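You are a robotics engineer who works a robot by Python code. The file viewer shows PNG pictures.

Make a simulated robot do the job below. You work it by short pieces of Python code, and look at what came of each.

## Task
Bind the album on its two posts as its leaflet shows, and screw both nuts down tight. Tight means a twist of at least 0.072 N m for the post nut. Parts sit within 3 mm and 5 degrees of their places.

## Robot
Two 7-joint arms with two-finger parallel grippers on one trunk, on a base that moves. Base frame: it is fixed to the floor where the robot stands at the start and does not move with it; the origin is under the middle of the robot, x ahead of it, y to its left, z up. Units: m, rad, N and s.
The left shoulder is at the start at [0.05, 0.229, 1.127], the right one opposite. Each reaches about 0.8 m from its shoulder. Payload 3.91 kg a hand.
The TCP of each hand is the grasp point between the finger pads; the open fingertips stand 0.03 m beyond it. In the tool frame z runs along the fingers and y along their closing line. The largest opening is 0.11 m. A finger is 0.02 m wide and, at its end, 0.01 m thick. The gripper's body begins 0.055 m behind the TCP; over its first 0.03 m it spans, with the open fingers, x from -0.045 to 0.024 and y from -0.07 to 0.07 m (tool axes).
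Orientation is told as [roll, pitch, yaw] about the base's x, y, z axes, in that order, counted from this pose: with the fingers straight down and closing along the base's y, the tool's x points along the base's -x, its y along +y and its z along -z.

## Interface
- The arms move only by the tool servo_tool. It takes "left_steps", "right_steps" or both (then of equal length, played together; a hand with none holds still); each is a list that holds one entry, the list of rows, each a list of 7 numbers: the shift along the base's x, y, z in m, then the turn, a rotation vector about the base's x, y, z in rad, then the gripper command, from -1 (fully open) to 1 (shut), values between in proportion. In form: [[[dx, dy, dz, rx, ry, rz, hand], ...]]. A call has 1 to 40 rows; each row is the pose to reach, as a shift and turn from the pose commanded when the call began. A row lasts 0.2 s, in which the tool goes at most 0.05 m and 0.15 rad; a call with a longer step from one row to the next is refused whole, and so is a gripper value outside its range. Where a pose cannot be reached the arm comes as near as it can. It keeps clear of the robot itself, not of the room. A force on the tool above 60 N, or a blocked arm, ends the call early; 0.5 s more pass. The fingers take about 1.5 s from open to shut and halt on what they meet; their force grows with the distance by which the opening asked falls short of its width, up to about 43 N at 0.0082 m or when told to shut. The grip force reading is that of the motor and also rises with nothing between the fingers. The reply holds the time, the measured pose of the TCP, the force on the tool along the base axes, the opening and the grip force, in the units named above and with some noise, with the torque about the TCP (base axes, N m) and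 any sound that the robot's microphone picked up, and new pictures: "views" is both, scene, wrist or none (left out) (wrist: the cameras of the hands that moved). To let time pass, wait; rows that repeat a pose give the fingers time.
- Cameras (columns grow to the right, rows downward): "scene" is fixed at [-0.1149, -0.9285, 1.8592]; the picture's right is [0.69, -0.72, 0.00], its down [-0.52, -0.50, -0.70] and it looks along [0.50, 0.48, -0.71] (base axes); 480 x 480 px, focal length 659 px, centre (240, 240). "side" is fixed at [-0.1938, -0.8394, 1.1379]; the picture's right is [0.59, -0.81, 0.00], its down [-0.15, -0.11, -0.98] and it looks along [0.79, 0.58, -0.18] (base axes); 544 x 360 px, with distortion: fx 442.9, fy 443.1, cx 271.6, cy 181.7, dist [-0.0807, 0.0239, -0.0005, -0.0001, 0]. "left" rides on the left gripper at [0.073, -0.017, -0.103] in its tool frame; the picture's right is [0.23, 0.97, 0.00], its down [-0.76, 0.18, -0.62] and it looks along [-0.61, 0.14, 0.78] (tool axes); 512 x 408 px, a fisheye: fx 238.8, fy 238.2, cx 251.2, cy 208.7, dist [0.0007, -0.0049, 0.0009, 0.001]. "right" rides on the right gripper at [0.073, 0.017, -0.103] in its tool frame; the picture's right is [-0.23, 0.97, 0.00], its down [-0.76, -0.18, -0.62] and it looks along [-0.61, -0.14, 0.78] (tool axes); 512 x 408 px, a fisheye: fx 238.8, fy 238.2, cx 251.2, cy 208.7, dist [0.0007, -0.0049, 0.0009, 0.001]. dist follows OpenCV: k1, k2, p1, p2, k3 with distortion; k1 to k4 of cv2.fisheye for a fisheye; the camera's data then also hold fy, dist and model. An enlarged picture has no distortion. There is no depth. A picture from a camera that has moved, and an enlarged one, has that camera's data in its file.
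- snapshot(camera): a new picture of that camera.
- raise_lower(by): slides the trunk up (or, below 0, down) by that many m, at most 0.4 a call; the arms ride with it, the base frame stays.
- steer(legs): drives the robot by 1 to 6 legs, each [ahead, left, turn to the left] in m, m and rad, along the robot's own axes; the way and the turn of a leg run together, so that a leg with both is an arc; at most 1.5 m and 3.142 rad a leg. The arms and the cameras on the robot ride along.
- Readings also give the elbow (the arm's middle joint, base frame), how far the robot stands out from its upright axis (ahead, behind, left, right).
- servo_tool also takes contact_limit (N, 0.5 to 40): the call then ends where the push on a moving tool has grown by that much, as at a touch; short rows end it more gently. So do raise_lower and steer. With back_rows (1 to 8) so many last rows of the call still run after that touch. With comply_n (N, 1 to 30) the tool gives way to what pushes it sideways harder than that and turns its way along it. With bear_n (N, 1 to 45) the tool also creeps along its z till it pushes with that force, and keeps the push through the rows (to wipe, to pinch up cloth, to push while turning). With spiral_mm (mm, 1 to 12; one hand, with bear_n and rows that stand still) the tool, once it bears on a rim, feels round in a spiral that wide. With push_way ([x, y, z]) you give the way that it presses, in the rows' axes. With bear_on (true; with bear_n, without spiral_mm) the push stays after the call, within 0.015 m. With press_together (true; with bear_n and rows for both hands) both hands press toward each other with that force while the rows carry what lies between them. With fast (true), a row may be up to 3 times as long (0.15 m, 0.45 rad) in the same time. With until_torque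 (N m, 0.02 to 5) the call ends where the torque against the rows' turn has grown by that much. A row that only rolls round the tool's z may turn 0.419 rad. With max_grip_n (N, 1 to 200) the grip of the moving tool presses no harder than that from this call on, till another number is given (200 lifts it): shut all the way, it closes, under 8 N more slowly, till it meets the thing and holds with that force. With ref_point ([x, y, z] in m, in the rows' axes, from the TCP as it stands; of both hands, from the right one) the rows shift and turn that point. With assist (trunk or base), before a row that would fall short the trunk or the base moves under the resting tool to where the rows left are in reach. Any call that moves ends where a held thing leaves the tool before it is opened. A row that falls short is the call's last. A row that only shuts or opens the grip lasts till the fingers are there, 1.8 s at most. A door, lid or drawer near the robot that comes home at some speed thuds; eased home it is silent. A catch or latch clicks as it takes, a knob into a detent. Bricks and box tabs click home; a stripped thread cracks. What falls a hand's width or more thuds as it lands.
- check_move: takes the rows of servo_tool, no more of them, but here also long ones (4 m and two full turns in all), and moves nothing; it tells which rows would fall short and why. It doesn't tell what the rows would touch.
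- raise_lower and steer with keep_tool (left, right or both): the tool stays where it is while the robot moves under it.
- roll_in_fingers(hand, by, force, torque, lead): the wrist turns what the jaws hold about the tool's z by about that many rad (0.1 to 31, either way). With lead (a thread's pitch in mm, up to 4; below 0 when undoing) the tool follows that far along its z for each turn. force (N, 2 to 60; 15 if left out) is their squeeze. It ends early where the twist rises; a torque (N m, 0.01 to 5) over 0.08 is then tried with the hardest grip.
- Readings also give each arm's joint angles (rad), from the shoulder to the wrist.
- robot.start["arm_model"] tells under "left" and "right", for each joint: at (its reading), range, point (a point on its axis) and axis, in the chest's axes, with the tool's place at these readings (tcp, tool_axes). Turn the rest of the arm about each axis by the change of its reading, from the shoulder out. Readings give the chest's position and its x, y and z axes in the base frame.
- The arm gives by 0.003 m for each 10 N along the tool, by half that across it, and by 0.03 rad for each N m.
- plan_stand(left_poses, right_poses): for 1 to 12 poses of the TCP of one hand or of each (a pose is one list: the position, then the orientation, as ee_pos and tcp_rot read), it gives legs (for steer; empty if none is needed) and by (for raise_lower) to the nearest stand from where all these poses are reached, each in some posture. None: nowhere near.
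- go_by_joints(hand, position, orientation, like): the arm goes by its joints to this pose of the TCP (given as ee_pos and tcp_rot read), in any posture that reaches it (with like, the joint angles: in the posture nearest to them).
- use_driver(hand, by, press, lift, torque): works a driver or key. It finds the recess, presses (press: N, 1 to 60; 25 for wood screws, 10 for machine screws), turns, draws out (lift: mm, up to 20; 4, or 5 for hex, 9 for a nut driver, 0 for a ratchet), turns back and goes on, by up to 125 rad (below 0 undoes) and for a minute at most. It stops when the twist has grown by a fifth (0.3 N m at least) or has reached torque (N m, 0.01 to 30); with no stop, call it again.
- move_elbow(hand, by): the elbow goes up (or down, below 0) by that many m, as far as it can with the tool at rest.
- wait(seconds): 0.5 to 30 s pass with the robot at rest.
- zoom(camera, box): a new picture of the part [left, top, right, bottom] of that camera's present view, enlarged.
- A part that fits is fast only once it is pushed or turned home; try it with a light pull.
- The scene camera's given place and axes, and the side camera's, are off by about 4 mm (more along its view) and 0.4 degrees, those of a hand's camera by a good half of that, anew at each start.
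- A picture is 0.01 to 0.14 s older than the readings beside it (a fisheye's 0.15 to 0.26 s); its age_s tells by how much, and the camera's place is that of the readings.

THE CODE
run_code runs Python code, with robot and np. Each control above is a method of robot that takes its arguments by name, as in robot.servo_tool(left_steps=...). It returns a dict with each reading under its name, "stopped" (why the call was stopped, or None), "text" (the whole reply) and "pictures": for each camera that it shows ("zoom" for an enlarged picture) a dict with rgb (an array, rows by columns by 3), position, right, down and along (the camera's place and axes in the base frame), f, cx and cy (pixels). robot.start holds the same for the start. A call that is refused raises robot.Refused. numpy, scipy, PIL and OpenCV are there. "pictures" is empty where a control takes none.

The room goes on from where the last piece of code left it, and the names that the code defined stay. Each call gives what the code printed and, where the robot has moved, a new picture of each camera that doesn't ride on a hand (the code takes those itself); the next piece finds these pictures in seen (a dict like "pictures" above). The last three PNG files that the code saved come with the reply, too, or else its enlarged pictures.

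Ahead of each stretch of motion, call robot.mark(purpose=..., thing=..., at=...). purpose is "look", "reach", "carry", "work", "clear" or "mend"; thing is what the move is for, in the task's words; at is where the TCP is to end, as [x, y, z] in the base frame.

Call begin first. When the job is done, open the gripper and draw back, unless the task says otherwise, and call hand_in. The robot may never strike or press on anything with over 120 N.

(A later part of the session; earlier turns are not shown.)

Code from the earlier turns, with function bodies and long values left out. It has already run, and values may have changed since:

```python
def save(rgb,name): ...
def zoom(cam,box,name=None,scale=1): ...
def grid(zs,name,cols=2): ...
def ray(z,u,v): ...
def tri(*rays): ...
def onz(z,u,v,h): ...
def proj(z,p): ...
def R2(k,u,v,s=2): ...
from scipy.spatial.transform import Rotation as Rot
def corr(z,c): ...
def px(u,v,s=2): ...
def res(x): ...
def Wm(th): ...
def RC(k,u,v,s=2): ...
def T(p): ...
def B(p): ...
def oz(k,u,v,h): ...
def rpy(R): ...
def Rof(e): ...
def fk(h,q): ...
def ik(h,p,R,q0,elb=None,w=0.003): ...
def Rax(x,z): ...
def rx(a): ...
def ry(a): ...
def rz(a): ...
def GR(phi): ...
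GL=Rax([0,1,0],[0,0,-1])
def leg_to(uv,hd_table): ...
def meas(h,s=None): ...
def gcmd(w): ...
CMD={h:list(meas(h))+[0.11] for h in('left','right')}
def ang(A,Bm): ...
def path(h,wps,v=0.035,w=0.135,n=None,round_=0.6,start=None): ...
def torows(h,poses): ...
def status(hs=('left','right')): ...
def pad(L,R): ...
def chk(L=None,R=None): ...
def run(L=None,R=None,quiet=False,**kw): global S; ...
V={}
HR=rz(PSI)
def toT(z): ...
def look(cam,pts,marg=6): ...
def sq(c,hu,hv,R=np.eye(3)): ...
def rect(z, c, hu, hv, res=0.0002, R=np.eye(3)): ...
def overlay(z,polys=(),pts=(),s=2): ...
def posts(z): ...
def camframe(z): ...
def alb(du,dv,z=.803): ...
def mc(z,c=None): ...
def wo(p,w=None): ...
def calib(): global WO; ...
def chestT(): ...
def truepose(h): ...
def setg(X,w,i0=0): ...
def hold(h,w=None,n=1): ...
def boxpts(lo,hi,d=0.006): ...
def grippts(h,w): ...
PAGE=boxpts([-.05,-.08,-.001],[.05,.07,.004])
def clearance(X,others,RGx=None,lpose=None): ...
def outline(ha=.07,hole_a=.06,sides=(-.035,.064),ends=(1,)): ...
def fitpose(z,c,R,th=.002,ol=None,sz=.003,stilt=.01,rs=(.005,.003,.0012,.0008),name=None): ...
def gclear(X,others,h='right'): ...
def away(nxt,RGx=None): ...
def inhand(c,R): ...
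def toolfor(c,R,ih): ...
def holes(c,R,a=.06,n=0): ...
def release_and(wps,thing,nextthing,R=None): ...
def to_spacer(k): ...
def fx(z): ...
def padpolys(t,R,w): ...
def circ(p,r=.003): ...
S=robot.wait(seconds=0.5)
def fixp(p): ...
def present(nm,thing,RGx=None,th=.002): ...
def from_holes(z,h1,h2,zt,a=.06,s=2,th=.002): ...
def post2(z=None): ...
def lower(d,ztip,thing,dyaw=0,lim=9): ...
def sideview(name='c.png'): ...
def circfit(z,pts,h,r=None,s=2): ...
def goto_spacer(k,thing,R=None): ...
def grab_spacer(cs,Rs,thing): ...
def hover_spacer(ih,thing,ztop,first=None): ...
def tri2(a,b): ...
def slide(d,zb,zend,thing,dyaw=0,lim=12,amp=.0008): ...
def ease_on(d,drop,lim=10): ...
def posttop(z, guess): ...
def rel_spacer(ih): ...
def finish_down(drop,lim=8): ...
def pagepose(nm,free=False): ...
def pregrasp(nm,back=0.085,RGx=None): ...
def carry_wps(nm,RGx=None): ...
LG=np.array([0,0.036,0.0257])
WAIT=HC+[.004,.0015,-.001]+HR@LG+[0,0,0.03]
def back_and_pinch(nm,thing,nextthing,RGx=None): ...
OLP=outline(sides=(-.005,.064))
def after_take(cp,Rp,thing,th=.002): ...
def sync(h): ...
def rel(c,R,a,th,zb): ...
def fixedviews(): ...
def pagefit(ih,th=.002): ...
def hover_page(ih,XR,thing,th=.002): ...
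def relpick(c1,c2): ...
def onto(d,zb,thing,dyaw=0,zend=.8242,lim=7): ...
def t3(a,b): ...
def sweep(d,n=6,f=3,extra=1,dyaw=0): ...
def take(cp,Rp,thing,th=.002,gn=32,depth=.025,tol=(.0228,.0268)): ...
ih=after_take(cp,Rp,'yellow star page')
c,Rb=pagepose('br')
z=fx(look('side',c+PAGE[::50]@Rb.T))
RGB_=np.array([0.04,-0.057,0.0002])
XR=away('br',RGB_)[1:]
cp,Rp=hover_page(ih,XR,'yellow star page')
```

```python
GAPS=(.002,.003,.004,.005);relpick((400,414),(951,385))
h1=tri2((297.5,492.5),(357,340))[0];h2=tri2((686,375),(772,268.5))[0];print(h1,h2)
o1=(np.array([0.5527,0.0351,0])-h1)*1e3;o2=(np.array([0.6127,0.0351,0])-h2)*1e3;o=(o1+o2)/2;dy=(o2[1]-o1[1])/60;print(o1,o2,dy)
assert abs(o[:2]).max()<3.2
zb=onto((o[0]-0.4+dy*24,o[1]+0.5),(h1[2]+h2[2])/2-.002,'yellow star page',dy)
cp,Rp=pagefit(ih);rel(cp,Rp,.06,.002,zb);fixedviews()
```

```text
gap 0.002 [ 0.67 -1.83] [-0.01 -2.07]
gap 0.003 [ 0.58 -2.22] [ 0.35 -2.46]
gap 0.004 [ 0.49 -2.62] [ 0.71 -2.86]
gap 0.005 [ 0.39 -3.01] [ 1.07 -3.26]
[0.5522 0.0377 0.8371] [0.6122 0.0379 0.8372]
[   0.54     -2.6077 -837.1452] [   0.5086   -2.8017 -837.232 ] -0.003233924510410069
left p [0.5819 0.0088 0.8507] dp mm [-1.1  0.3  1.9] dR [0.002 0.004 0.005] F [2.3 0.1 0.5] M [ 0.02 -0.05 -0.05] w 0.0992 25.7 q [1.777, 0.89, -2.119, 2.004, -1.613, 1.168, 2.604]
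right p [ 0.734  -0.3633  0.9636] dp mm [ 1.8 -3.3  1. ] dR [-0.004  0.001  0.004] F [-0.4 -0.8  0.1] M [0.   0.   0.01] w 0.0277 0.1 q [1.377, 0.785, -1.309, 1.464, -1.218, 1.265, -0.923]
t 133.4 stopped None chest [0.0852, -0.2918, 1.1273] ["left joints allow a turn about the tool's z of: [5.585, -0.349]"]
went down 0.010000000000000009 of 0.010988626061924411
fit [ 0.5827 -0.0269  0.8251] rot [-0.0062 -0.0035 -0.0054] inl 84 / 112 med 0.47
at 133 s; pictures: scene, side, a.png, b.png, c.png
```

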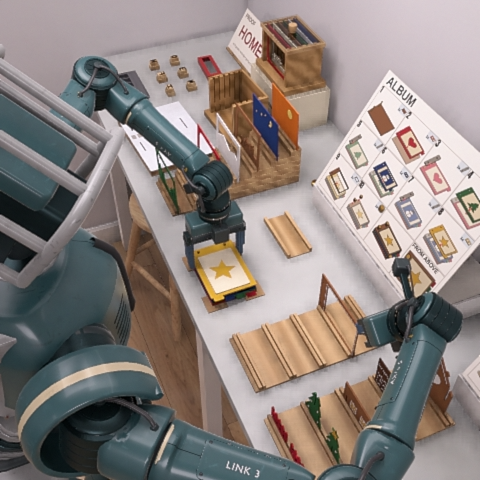

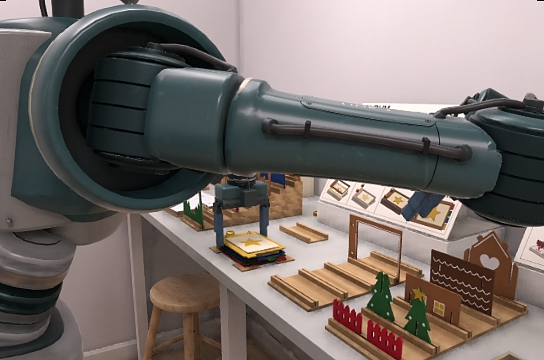

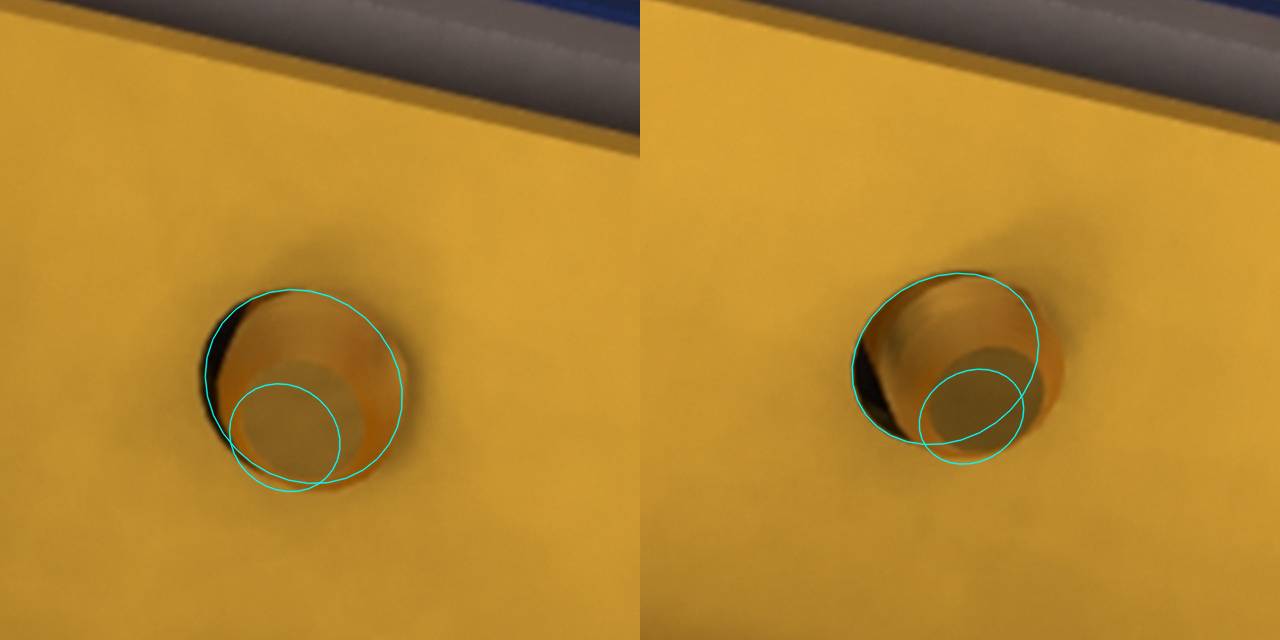

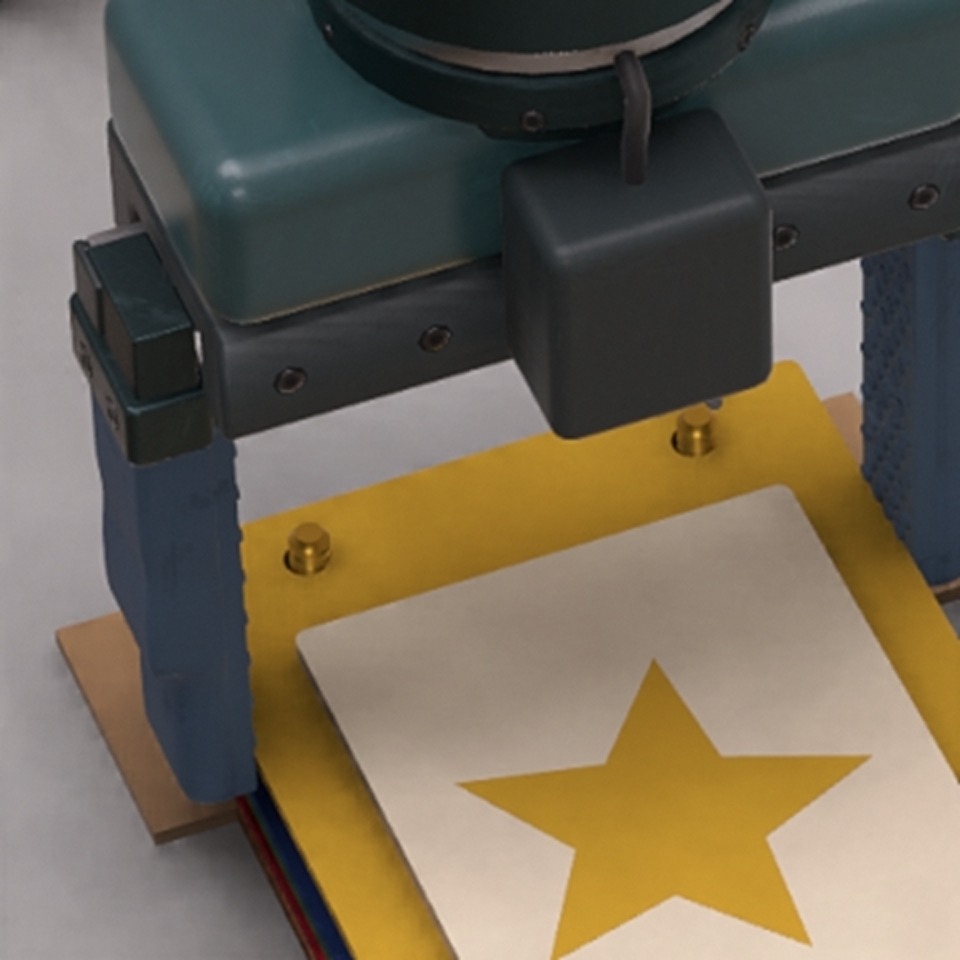

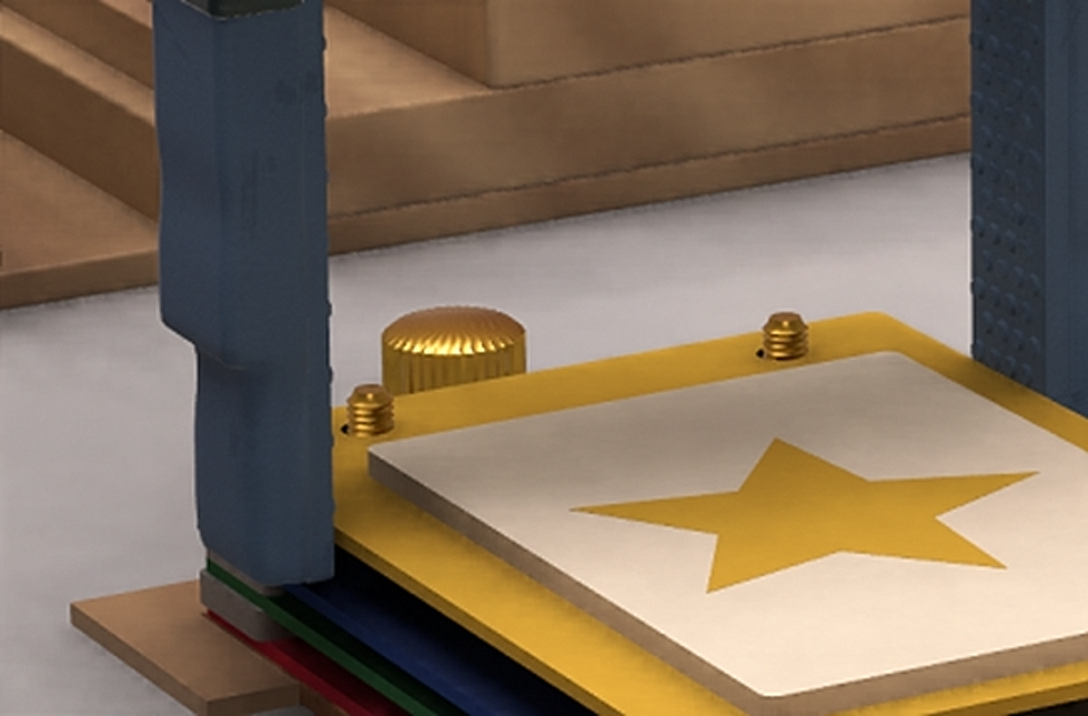

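```python
d=tri2((654,658),(777,437))[0]-tri2((647,591),(767,348))[0];print((np.array([0.5527,0.0351,.8255])-h1-d)*1e3)
dn=sweep((1.7,0.3),n=7,f=2.5)
```

```text
[ 0.8902  0.3964 -0.8539]
left p [0.5828 0.0091 0.8475] dp mm [-1.8  0.3 -1.3] dR [0.    0.005 0.005] F [-0.2 -1.3 -0.4] M [-0.02 -0.02 -0.04] w 0.0992 25.9 q [1.77, 0.887, -2.119, 1.993, -1.611, 1.166, 2.599]
right p [ 0.7338 -0.3634  0.9637] dp mm [ 1.6 -3.3  1.1] dR [-0.004  0.001  0.004] F [-0.2 -0.2 -0.9] M [-0.    0.01 -0.01] w 0.0277 0.0 q [1.377, 0.785, -1.309, 1.464, -1.218, 1.265, -0.923]
t 135.3 stopped None chest [0.085, -0.2917, 1.1272] ["left joints allow a turn about the tool's z of: [5.585, -0.349]"]
went down 0.0031999999999999806 [0.5833 0.0102 0.846 ]
at 135 s; pictures: scene, side, b.png, c.png
```

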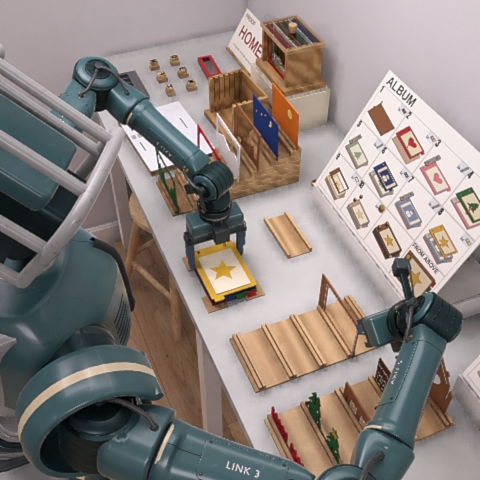

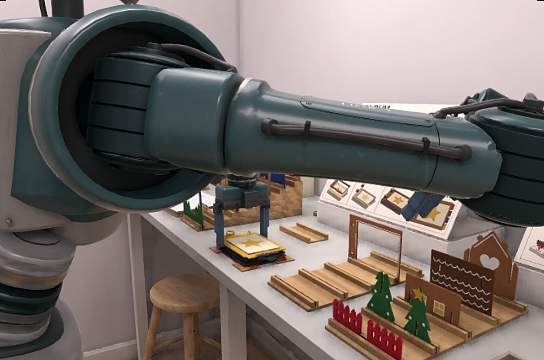

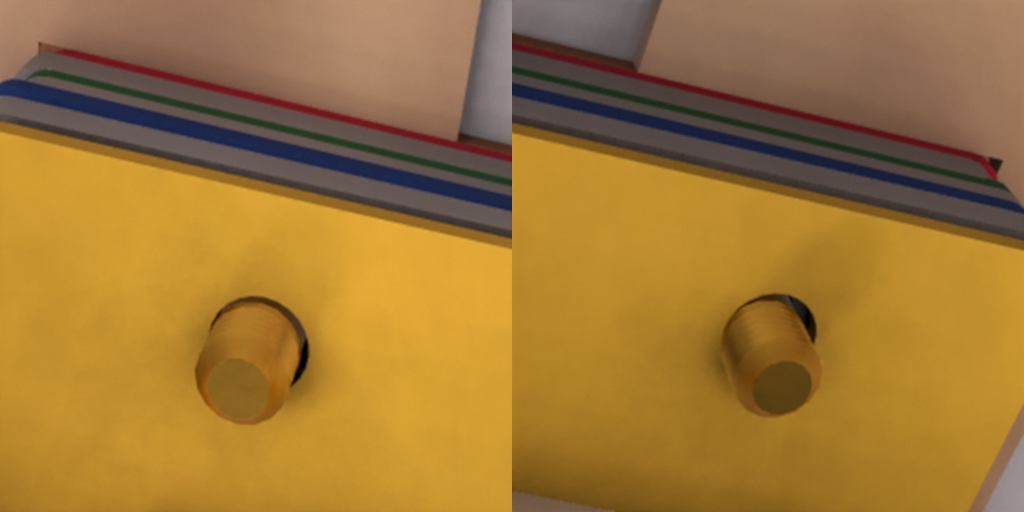

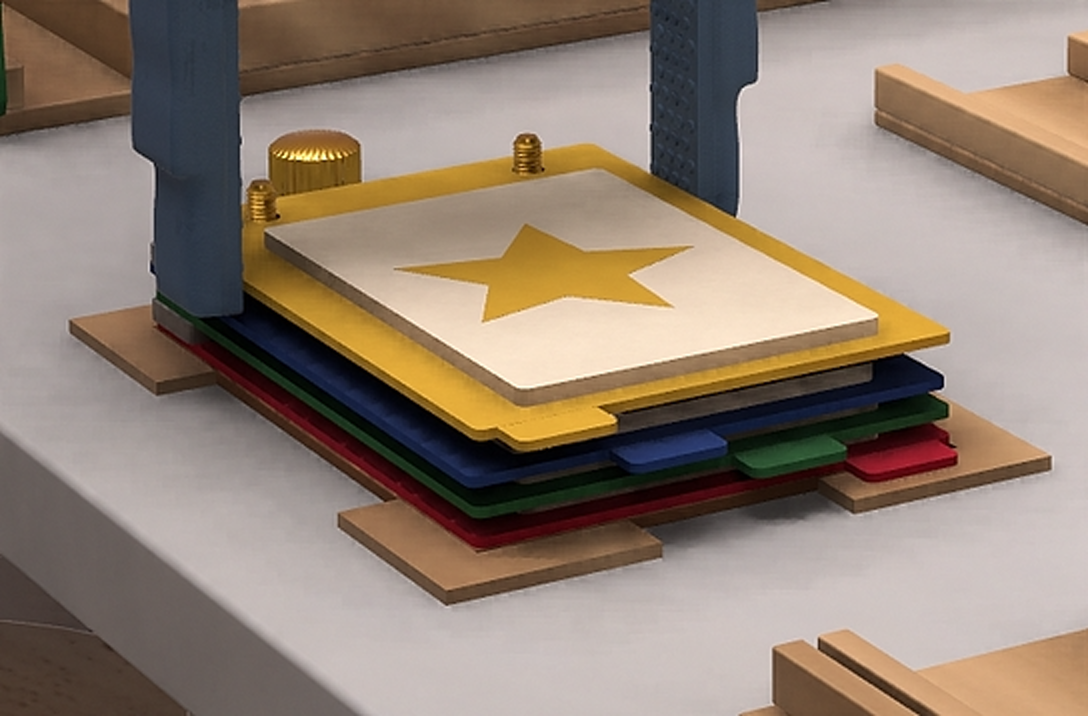

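```python
c,Rb=pagepose('br')
z=look('right',[c+Rb@[.05,a,0] for a in(-.07,.03)],12)
save(overlay(mc(z),[[c+Rb@np.array([.05,a,n]) for a,n in((-.07,-.0015),(-.07,.0015),(.07,.0015),(.07,-.0015))]]),'a.png')
back_and_pinch('br','yellow star page','window cover',RGB_)
Y=path('right',carry_wps('br',RGB_));print(clearance(Y,[],RGB_));t=chk(None,Y)
```

```text
left p [ 0.6066 -0.0387  1.045 ] dp mm [ 0.5 -0.5  2.3] dR [-0.    -0.002 -0.005] F [ 0.  -0.1  0.3] M [-0.01  0.02  0.01] w 0.1102 0.1 q [2.068, 0.763, -1.845, 1.883, -1.211, 1.539, 2.379]
right p [ 0.7316 -0.3078  0.8931] dp mm [-0.5  0.8 -1.9] dR [-0.004 -0.002 -0.004] F [ 1.5 -0.5  0.6] M [-0.01 -0.11  0.09] w 0.0021 42.4 q [1.279, 0.665, -1.386, 1.435, -1.311, 1.094, -0.894]
t 139.2 stopped None chest [0.0839, -0.2912, 1.1285] ["left joints allow a turn about the tool's z of: [5.411, -0.698]", "right joints allow a turn about the tool's z of: [4.538, -2.094]"]
right off [-0.0629  0.3081 -0.4032]
[[ 51  51  52  53  57  69  77  85  93 103 113 123 134 146 158 172 189 213 231 241]
 [ 34  44  62  90 113 131 136 133 125 117 111 106 101  93  86  84  66  59  68  73]
 [169 164 154 141 134 128 121 111 101  92  83  74  66  59  52  37  21  22  22  22]
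 [223 222 218 216 217 218 213 204 196 188 180 173 166 159 152 136 111  87  73  68]]
check: 20 every row is in reach
at 139 s; pictures: scene, side, a.png, c.png, b.png
```

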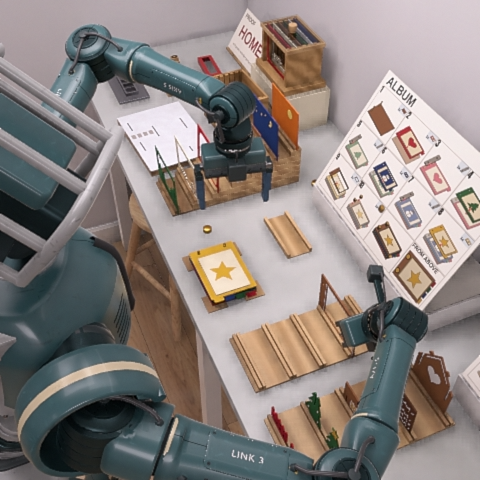

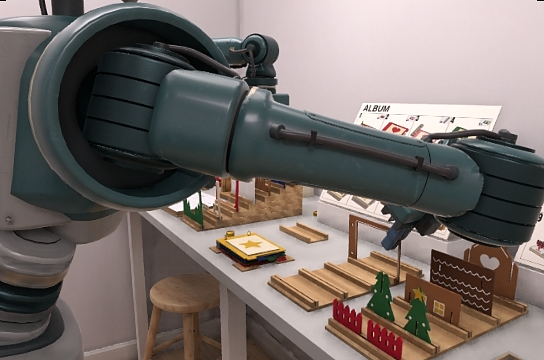

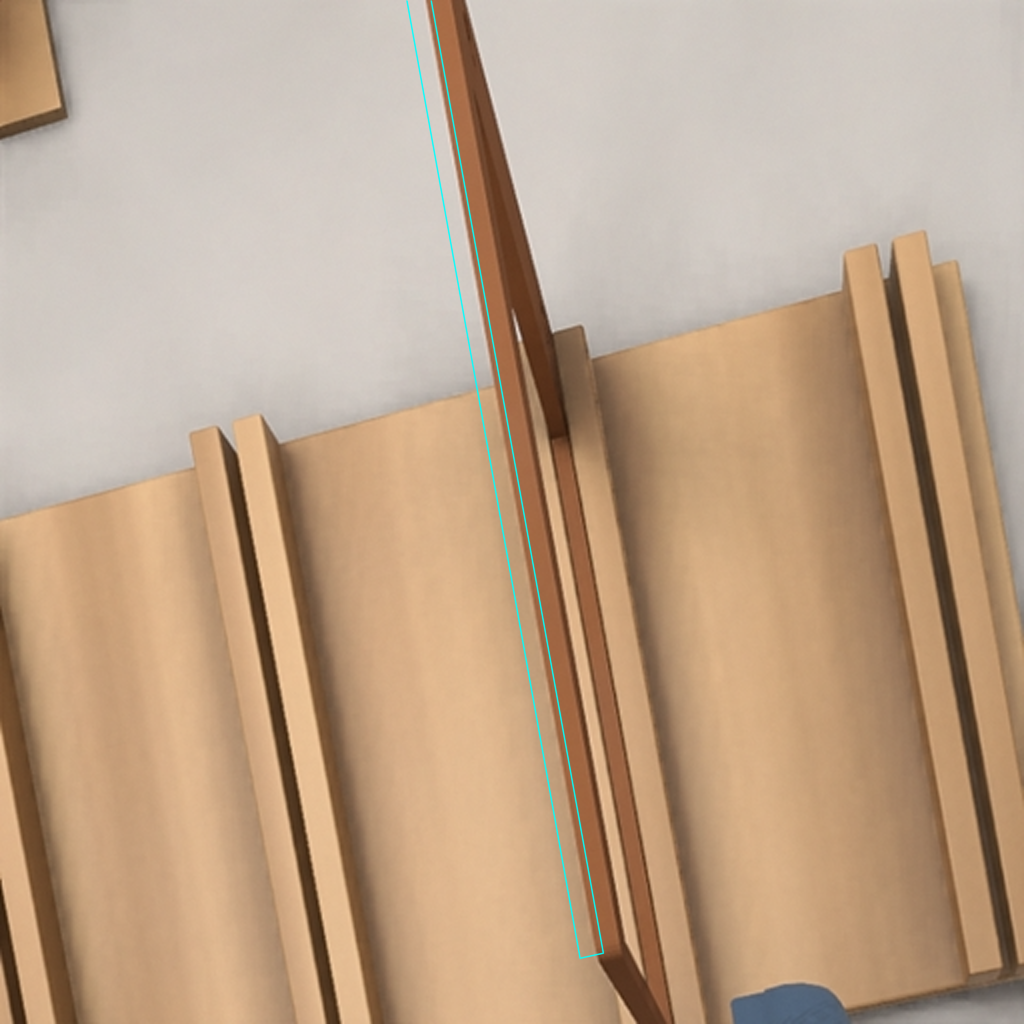

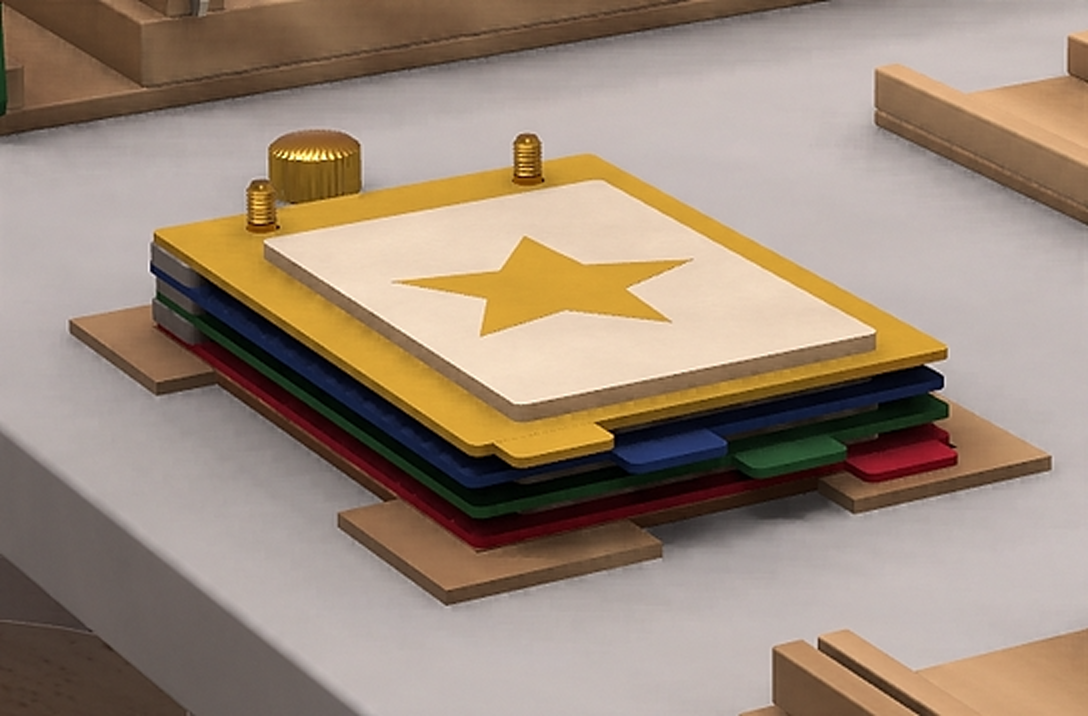

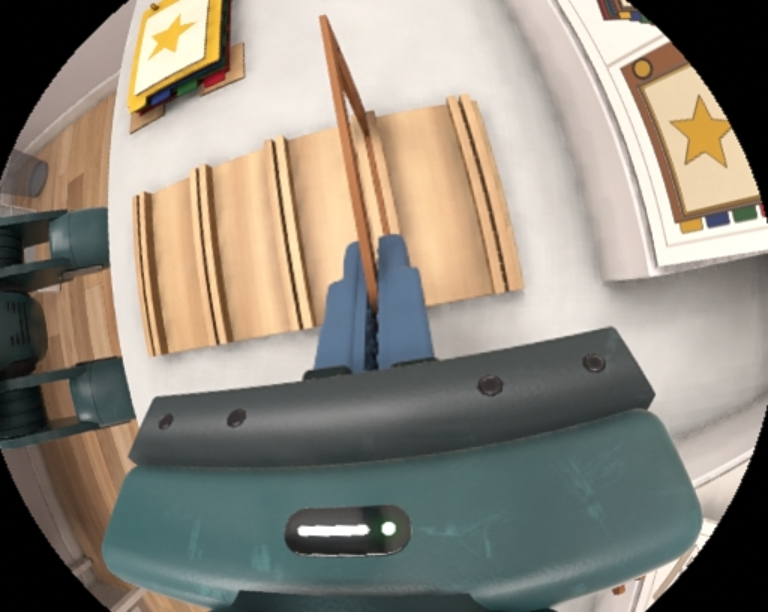

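```python
CMD['right'][0]=CMD['right'][0]+[-.0012,0,0]
cp,Rp=present('br','window cover',RGB_,.003)
z1=look('right',np.vstack([sq(cp,.055,.075,HR)[[0,2,3]],WAIT+HR@[.06,0,-.02]]));save(z1['rgb'],'b.png')
```

```text
left p [ 0.6065 -0.0388  1.045 ] dp mm [ 0.4 -0.6  2.3] dR [-0.    -0.002 -0.005] F [0.9 0.4 0. ] M [0.04 0.02 0.01] w 0.1102 0.0 q [2.07, 0.763, -1.845, 1.883, -1.211, 1.539, 2.379]
right p [ 0.6256 -0.1371  0.9891] dp mm [-0.2  0.7  1.9] dR [-0.007  0.001 -0.003] F [ 0.1  0.1 -0.6] M [-0.02  0.    0.01] w 0.002 42.4 q [1.155, 0.209, -1.285, 1.059, -0.445, 1.438, -0.033]
t 143.7 stopped None chest [0.0838, -0.2912, 1.128] ["right joints allow a turn about the tool's z of: [3.665, -3.142]"]
expected [ 0.5976 -0.0726  0.9885] [-0.007  -0.0011 -0.2041]
fit [ 0.5999 -0.0726  0.9874] rot [-0.0071  0.0006 -0.2126] inl 109 / 112 med 0.15
at 144 s; pictures: scene, side, a.png, b.png
```

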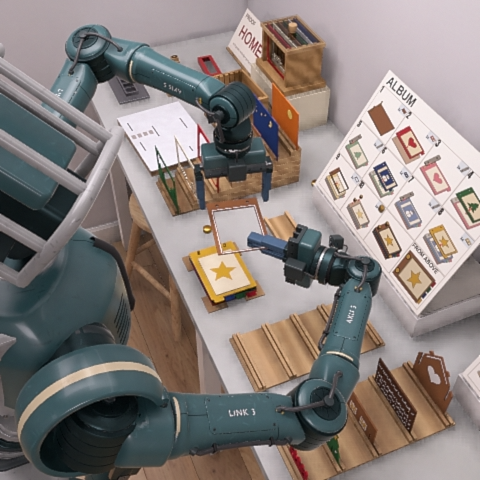

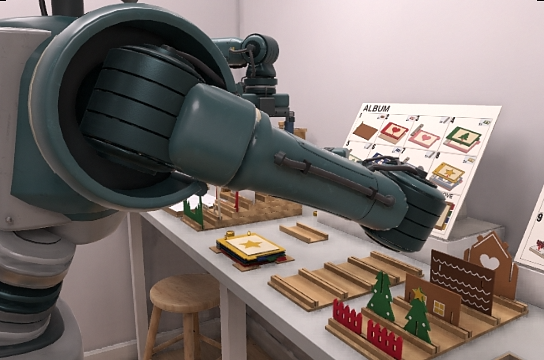

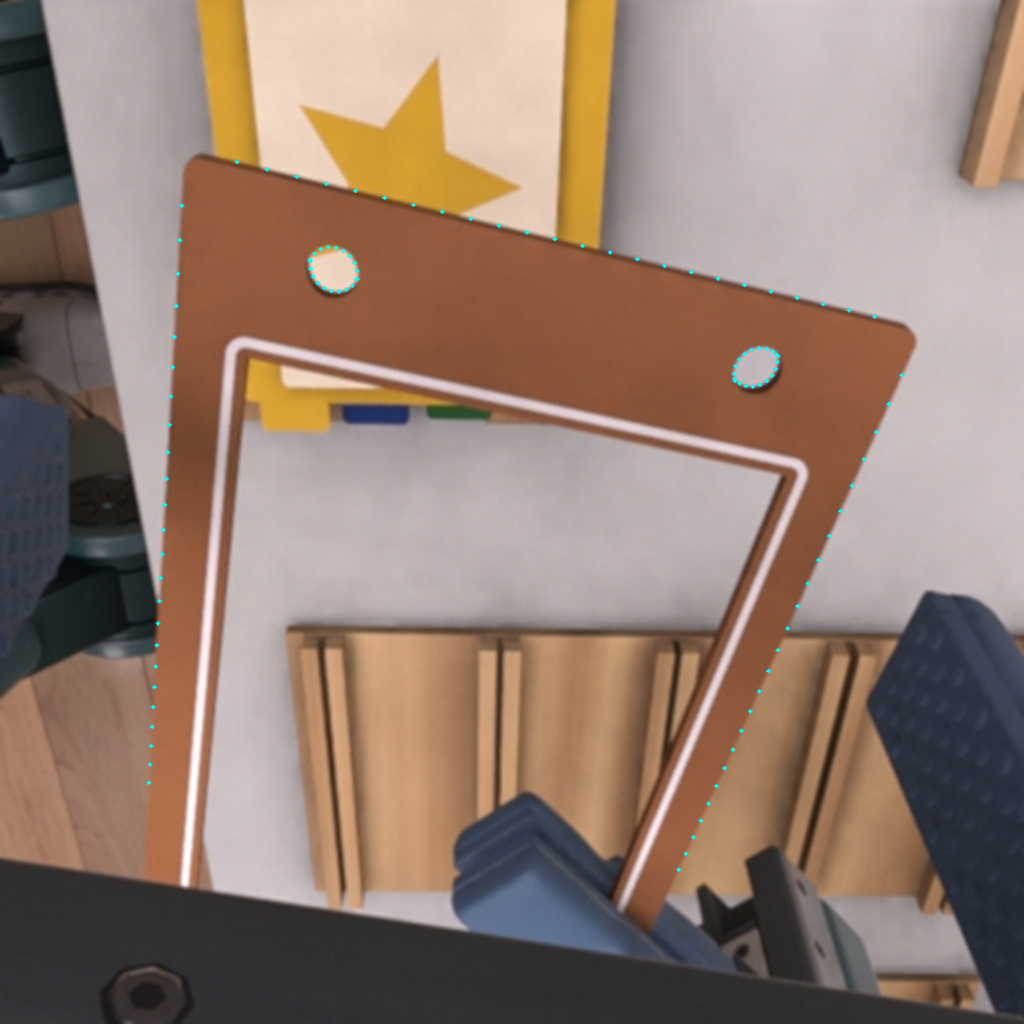

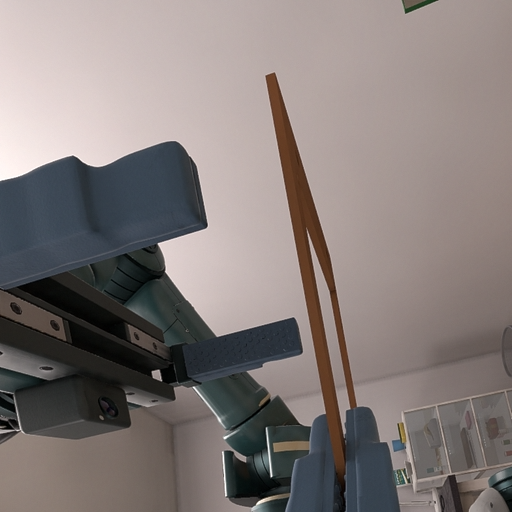

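```python
cp,Rp=take(cp,Rp,'window cover',th=.003,gn=24,depth=.0276,tol=(.0269,.0286))
z=look('left',sq(cp+Rp@[0,.025,0],.06,.05,Rp));cp,Rp=fitpose(mc(z),cp,Rp,th=.003,ol=OLP,sz=.002,stilt=.003,rs=(.0024,.0012,.0008),name='a.png')
ih=inhand(cp,Rp);print(ih[0],inhand(cp+Rp@[0,LG[1],0],Rp)[0])
t,R=truepose('left')
grid([look('right',[t+R@[x,y,.028] for x in(-.012,.012)],15) for y in(-.05,.05)],'b.png')
```

```text
fit [ 0.6014 -0.0729  0.9863] rot [-0.0075  0.0006 -0.2138] inl 110 / 112 med 0.2
before closing [-0.0005 -0.0003  0.0272]
left p [ 0.6079 -0.0383  1.0143] dp mm [ 0.5 -1.1 -0.5] dR [-0.001 -0.001  0.   ] F [-1.2  0.6 -0.6] M [ 0.01  0.   -0.03] w 0.0991 23.8 q [2.033, 0.763, -1.894, 1.902, -1.257, 1.473, 2.381]
right p [ 0.6258 -0.1372  0.9887] dp mm [-0.1  0.6  1.5] dR [-0.007  0.001 -0.005] F [ 1.7 -0.1  0.2] M [-0.02  0.02 -0.07] w 0.002 42.8 q [1.155, 0.211, -1.283, 1.061, -0.445, 1.436, -0.031]
t 146.4 stopped None chest [0.0855, -0.2917, 1.1266] ["left joints allow a turn about the tool's z of: [5.411, -0.873]"]
fit [ 0.6011 -0.0732  0.9868] rot [-0.0078  0.0006 -0.216 ] inl 108 / 112 med 0.21
[-0.0365 -0.0003  0.027 ] [-0.0005 -0.0001  0.0274]
at 146 s; pictures: scene, side, a.png, b.png
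```

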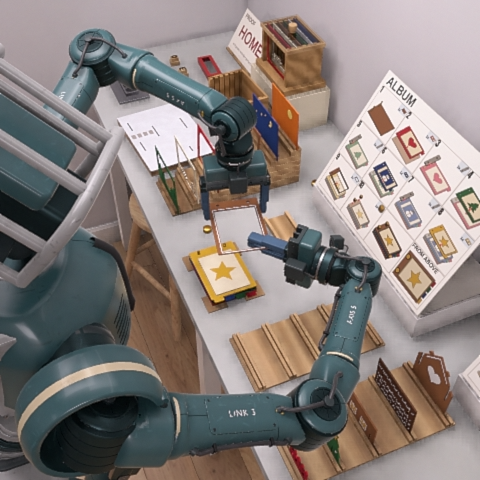

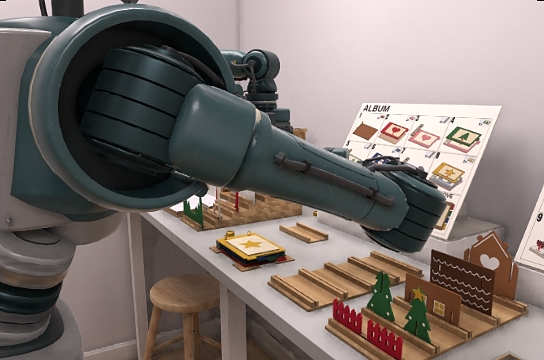

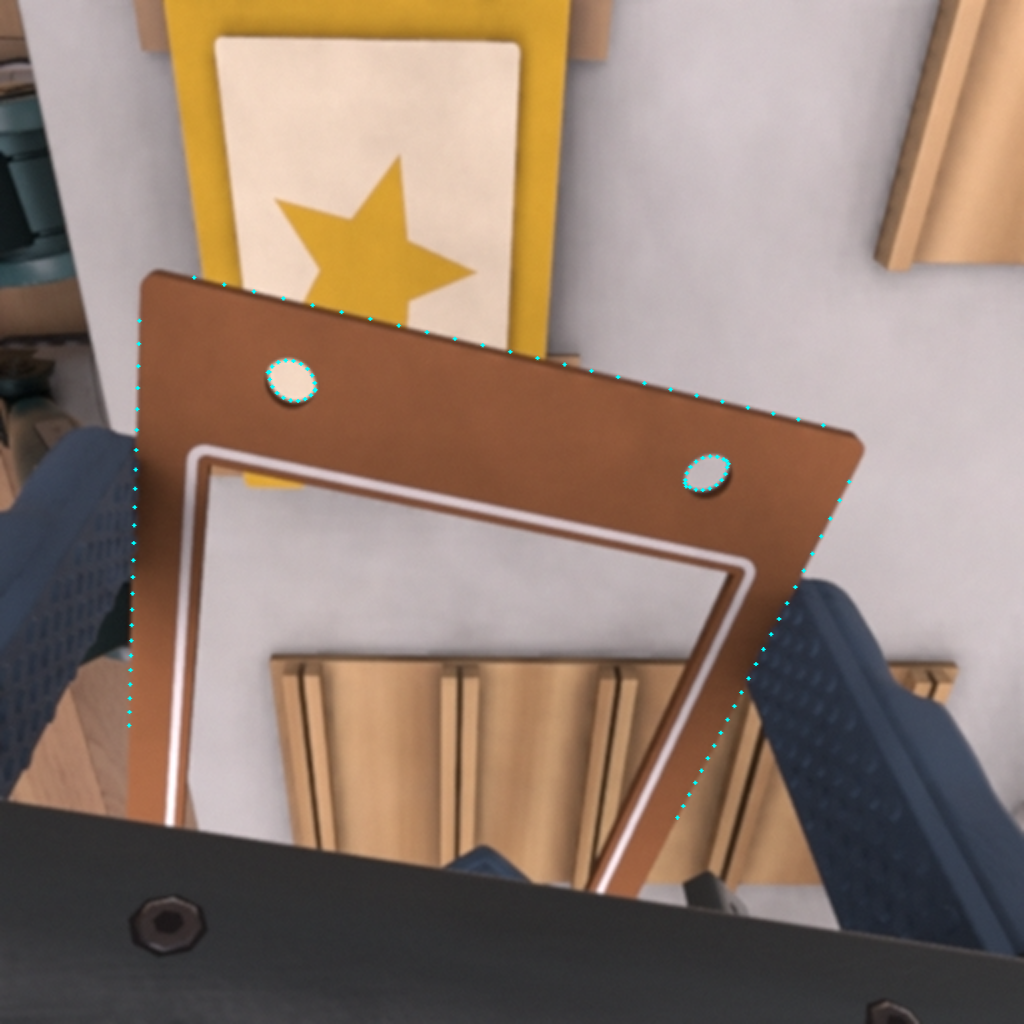

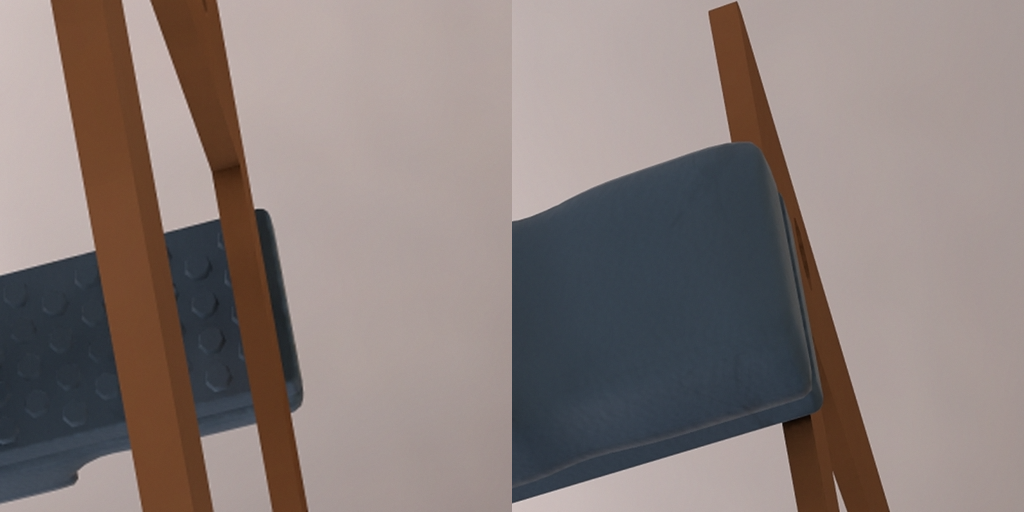

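```python
def Rdown(yawdeg): a=np.radians(yawdeg);return Rax([np.cos(a),np.sin(a),0],[0,0,-1])
robot.mark(purpose='clear',thing='window cover',at=list(B(CMD['right'][0])))
run(None,hold('right',0.028),quiet=True)
z=look('left',sq(cp+Rp@[0,.025,0],.06,.05,Rp));c,R=fitpose(mc(z),cp,Rp,th=.003,ol=OLP,sz=.001,stilt=.01,rs=(.0024,.0012,.0008))
ih=inhand(c,R);print('in hand',ih[0],Rot.from_matrix(GL@ih[1]).as_rotvec())
assert abs(ih[0][2]-.027)<.0015 and abs(Rot.from_matrix(GL@ih[1]).as_rotvec()).max()<.03
p,R,_=CMD['right']
XR=path('right',[(p-R[:,2]*0.07,R,None,.8),([0.64,-0.31,1.05],Rdown(75),None)])
PM=np.array([0.5828,0.0335,0.8318])
cp,Rp=hover_page(ih,XR,'window cover',.003)
```

```text
fit [ 0.6012 -0.0733  0.9867] rot [-0.0085  0.0009 -0.2161] inl 108 / 112 med 0.21
in hand [-0.0365 -0.0004  0.027 ] [-0.0097  0.0007 -0.0071]
check: 17 every row is in reach
left p [0.5807 0.0103 0.8618] dp mm [-2.4  0.3 -1.5] dR [-0.003  0.002 -0.   ] F [-0.5 -0.6 -0.3] M [ 0.01 -0.02 -0.02] w 0.0991 23.8 q [1.792, 0.911, -2.101, 2.018, -1.595, 1.192, 2.594]
right p [ 0.639  -0.309   1.0507] dp mm [-1.   1.   0.7] dR [-0.004 -0.005 -0.001] F [ 0.3 -0.2  0. ] M [ 0.01  0.   -0.01] w 0.0279 0.1 q [1.845, 0.524, -1.567, 1.717, -1.321, 1.677, -0.049]
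t 151.0 stopped None chest [0.0854, -0.2917, 1.1271] ["left joints allow a turn about the tool's z of: [5.585, -0.349]", "right joints allow a turn about the tool's z of: [3.142, -2.967]"]
off [-1.2923  1.5232 -1.7569] [-0.0024  0.0021 -0.0026]
fit [ 0.5813 -0.0258  0.8345] rot [-0.011   0.0025 -0.0088] inl 83 / 112 med 0.24
holes-posts mm [[-0.9368  0.8333  0.6479]
 [-0.9391  0.4271  0.5021]]
at 151 s; pictures: scene, side, a.png, b.png, c.png
```

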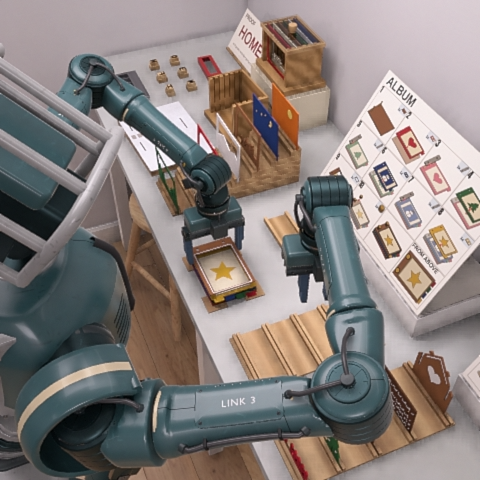

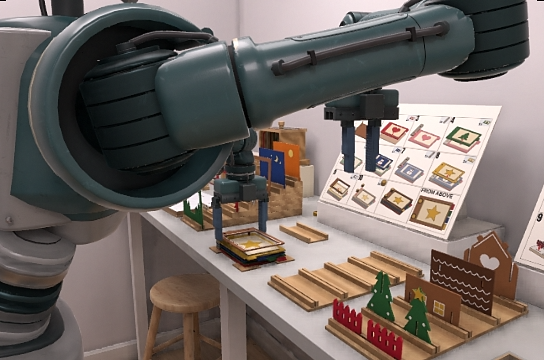

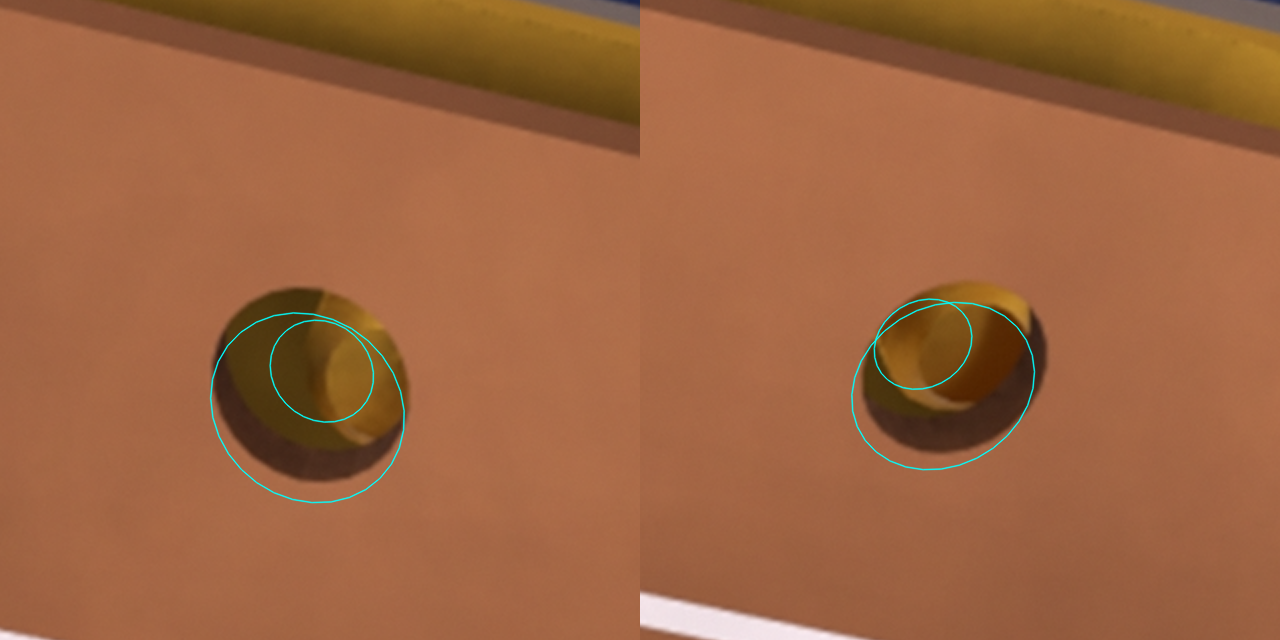

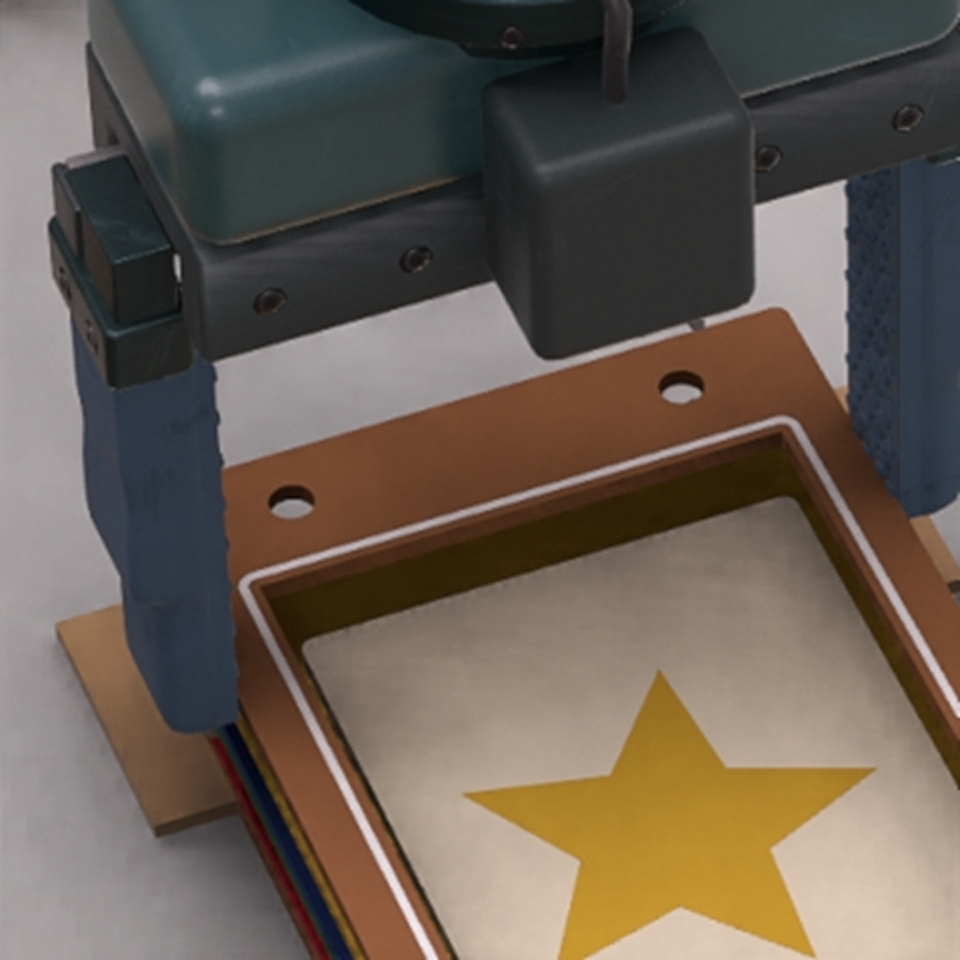

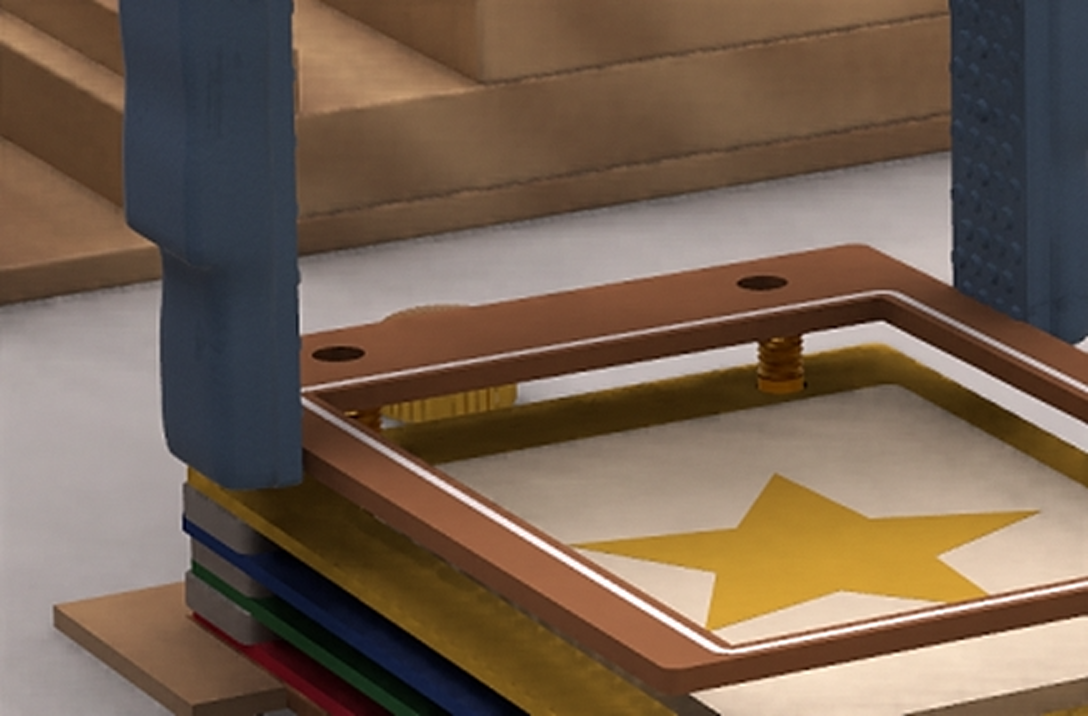

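```python
h1=tri2((291.5,501.5),(338,353.5))[0];h2=tri2((681.5,387),(761.5,283))[0];print(h1,h2)
print('post2 in side',(proj(V['fd'],[0.6127,0.0351,.8235])+.5)*2-.5)
FR0=tri2((789,420),(889,292))[0]
o1=(np.array([0.5527,0.0351,.8317])-h1)*1e3;o2=(np.array([0.6127,0.0351,.8317])-h2)*1e3;o=(o1+o2)/2;dy=(o2[1]-o1[1])/60;print(o1,o2,dy)
assert abs(o[:2]).max()<3.2
zb=(h1[2]+h2[2])/2-.003
p,R0=CMD['left'][:2];R1=rz(dy)@rx(.006)@R0;oo=p+[(o[0]-.3+dy*24)*1e-3,(o[1]+0.2)*1e-3,-zb]
seq=[zb,zb,zb-.0015]+list(np.linspace(zb-.0015,.8242,4)[1:])+[.8242];z0=S['left_ee_pos'][2]
robot.mark(purpose='carry',thing='window cover',at=list(B(oo+[0,0,.8242])))
run([(oo+[0,0,s],R1,0.0) for s in seq],contact_limit=7);zb-=z0-S['left_ee_pos'][2];print(zb)
cp,Rp=pagefit(ih,.003);rel(cp,Rp,.06,.003,zb);fixedviews()
```

```text
[0.5505 0.036  0.8361] [0.6105 0.0358 0.8359]
post2 in side [780.7434 373.5765]
[ 2.2131 -0.8801 -4.3664] [ 2.226  -0.7027 -4.173 ] 0.0029567918395359788
left p [0.5836 0.0105 0.8544] dp mm [-1.5  1.1 -0.1] dR [-0.002 -0.    -0.002] F [-0.6 -1.  -0.6] M [ 0.02  0.01 -0.01] w 0.0991 23.8 q [1.772, 0.894, -2.105, 2.004, -1.618, 1.178, 2.606]
right p [ 0.6391 -0.3086  1.0507] dp mm [-0.9  1.4  0.7] dR [-0.004 -0.003 -0.001] F [0.8 0.1 0.6] M [-0.03 -0.   -0.01] w 0.0279 0.1 q [1.843, 0.522, -1.566, 1.716, -1.319, 1.677, -0.049]
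t 152.9 stopped None chest [0.0855, -0.2917, 1.1271] ["left joints allow a turn about the tool's z of: [5.585, -0.349]"]
0.8255696731309764
fit [ 0.582  -0.0266  0.8243] rot [-0.0024  0.0002 -0.0056] inl 81 / 112 med 0.22
at 153 s; pictures: scene, side, a.png, b.png, c.png
```

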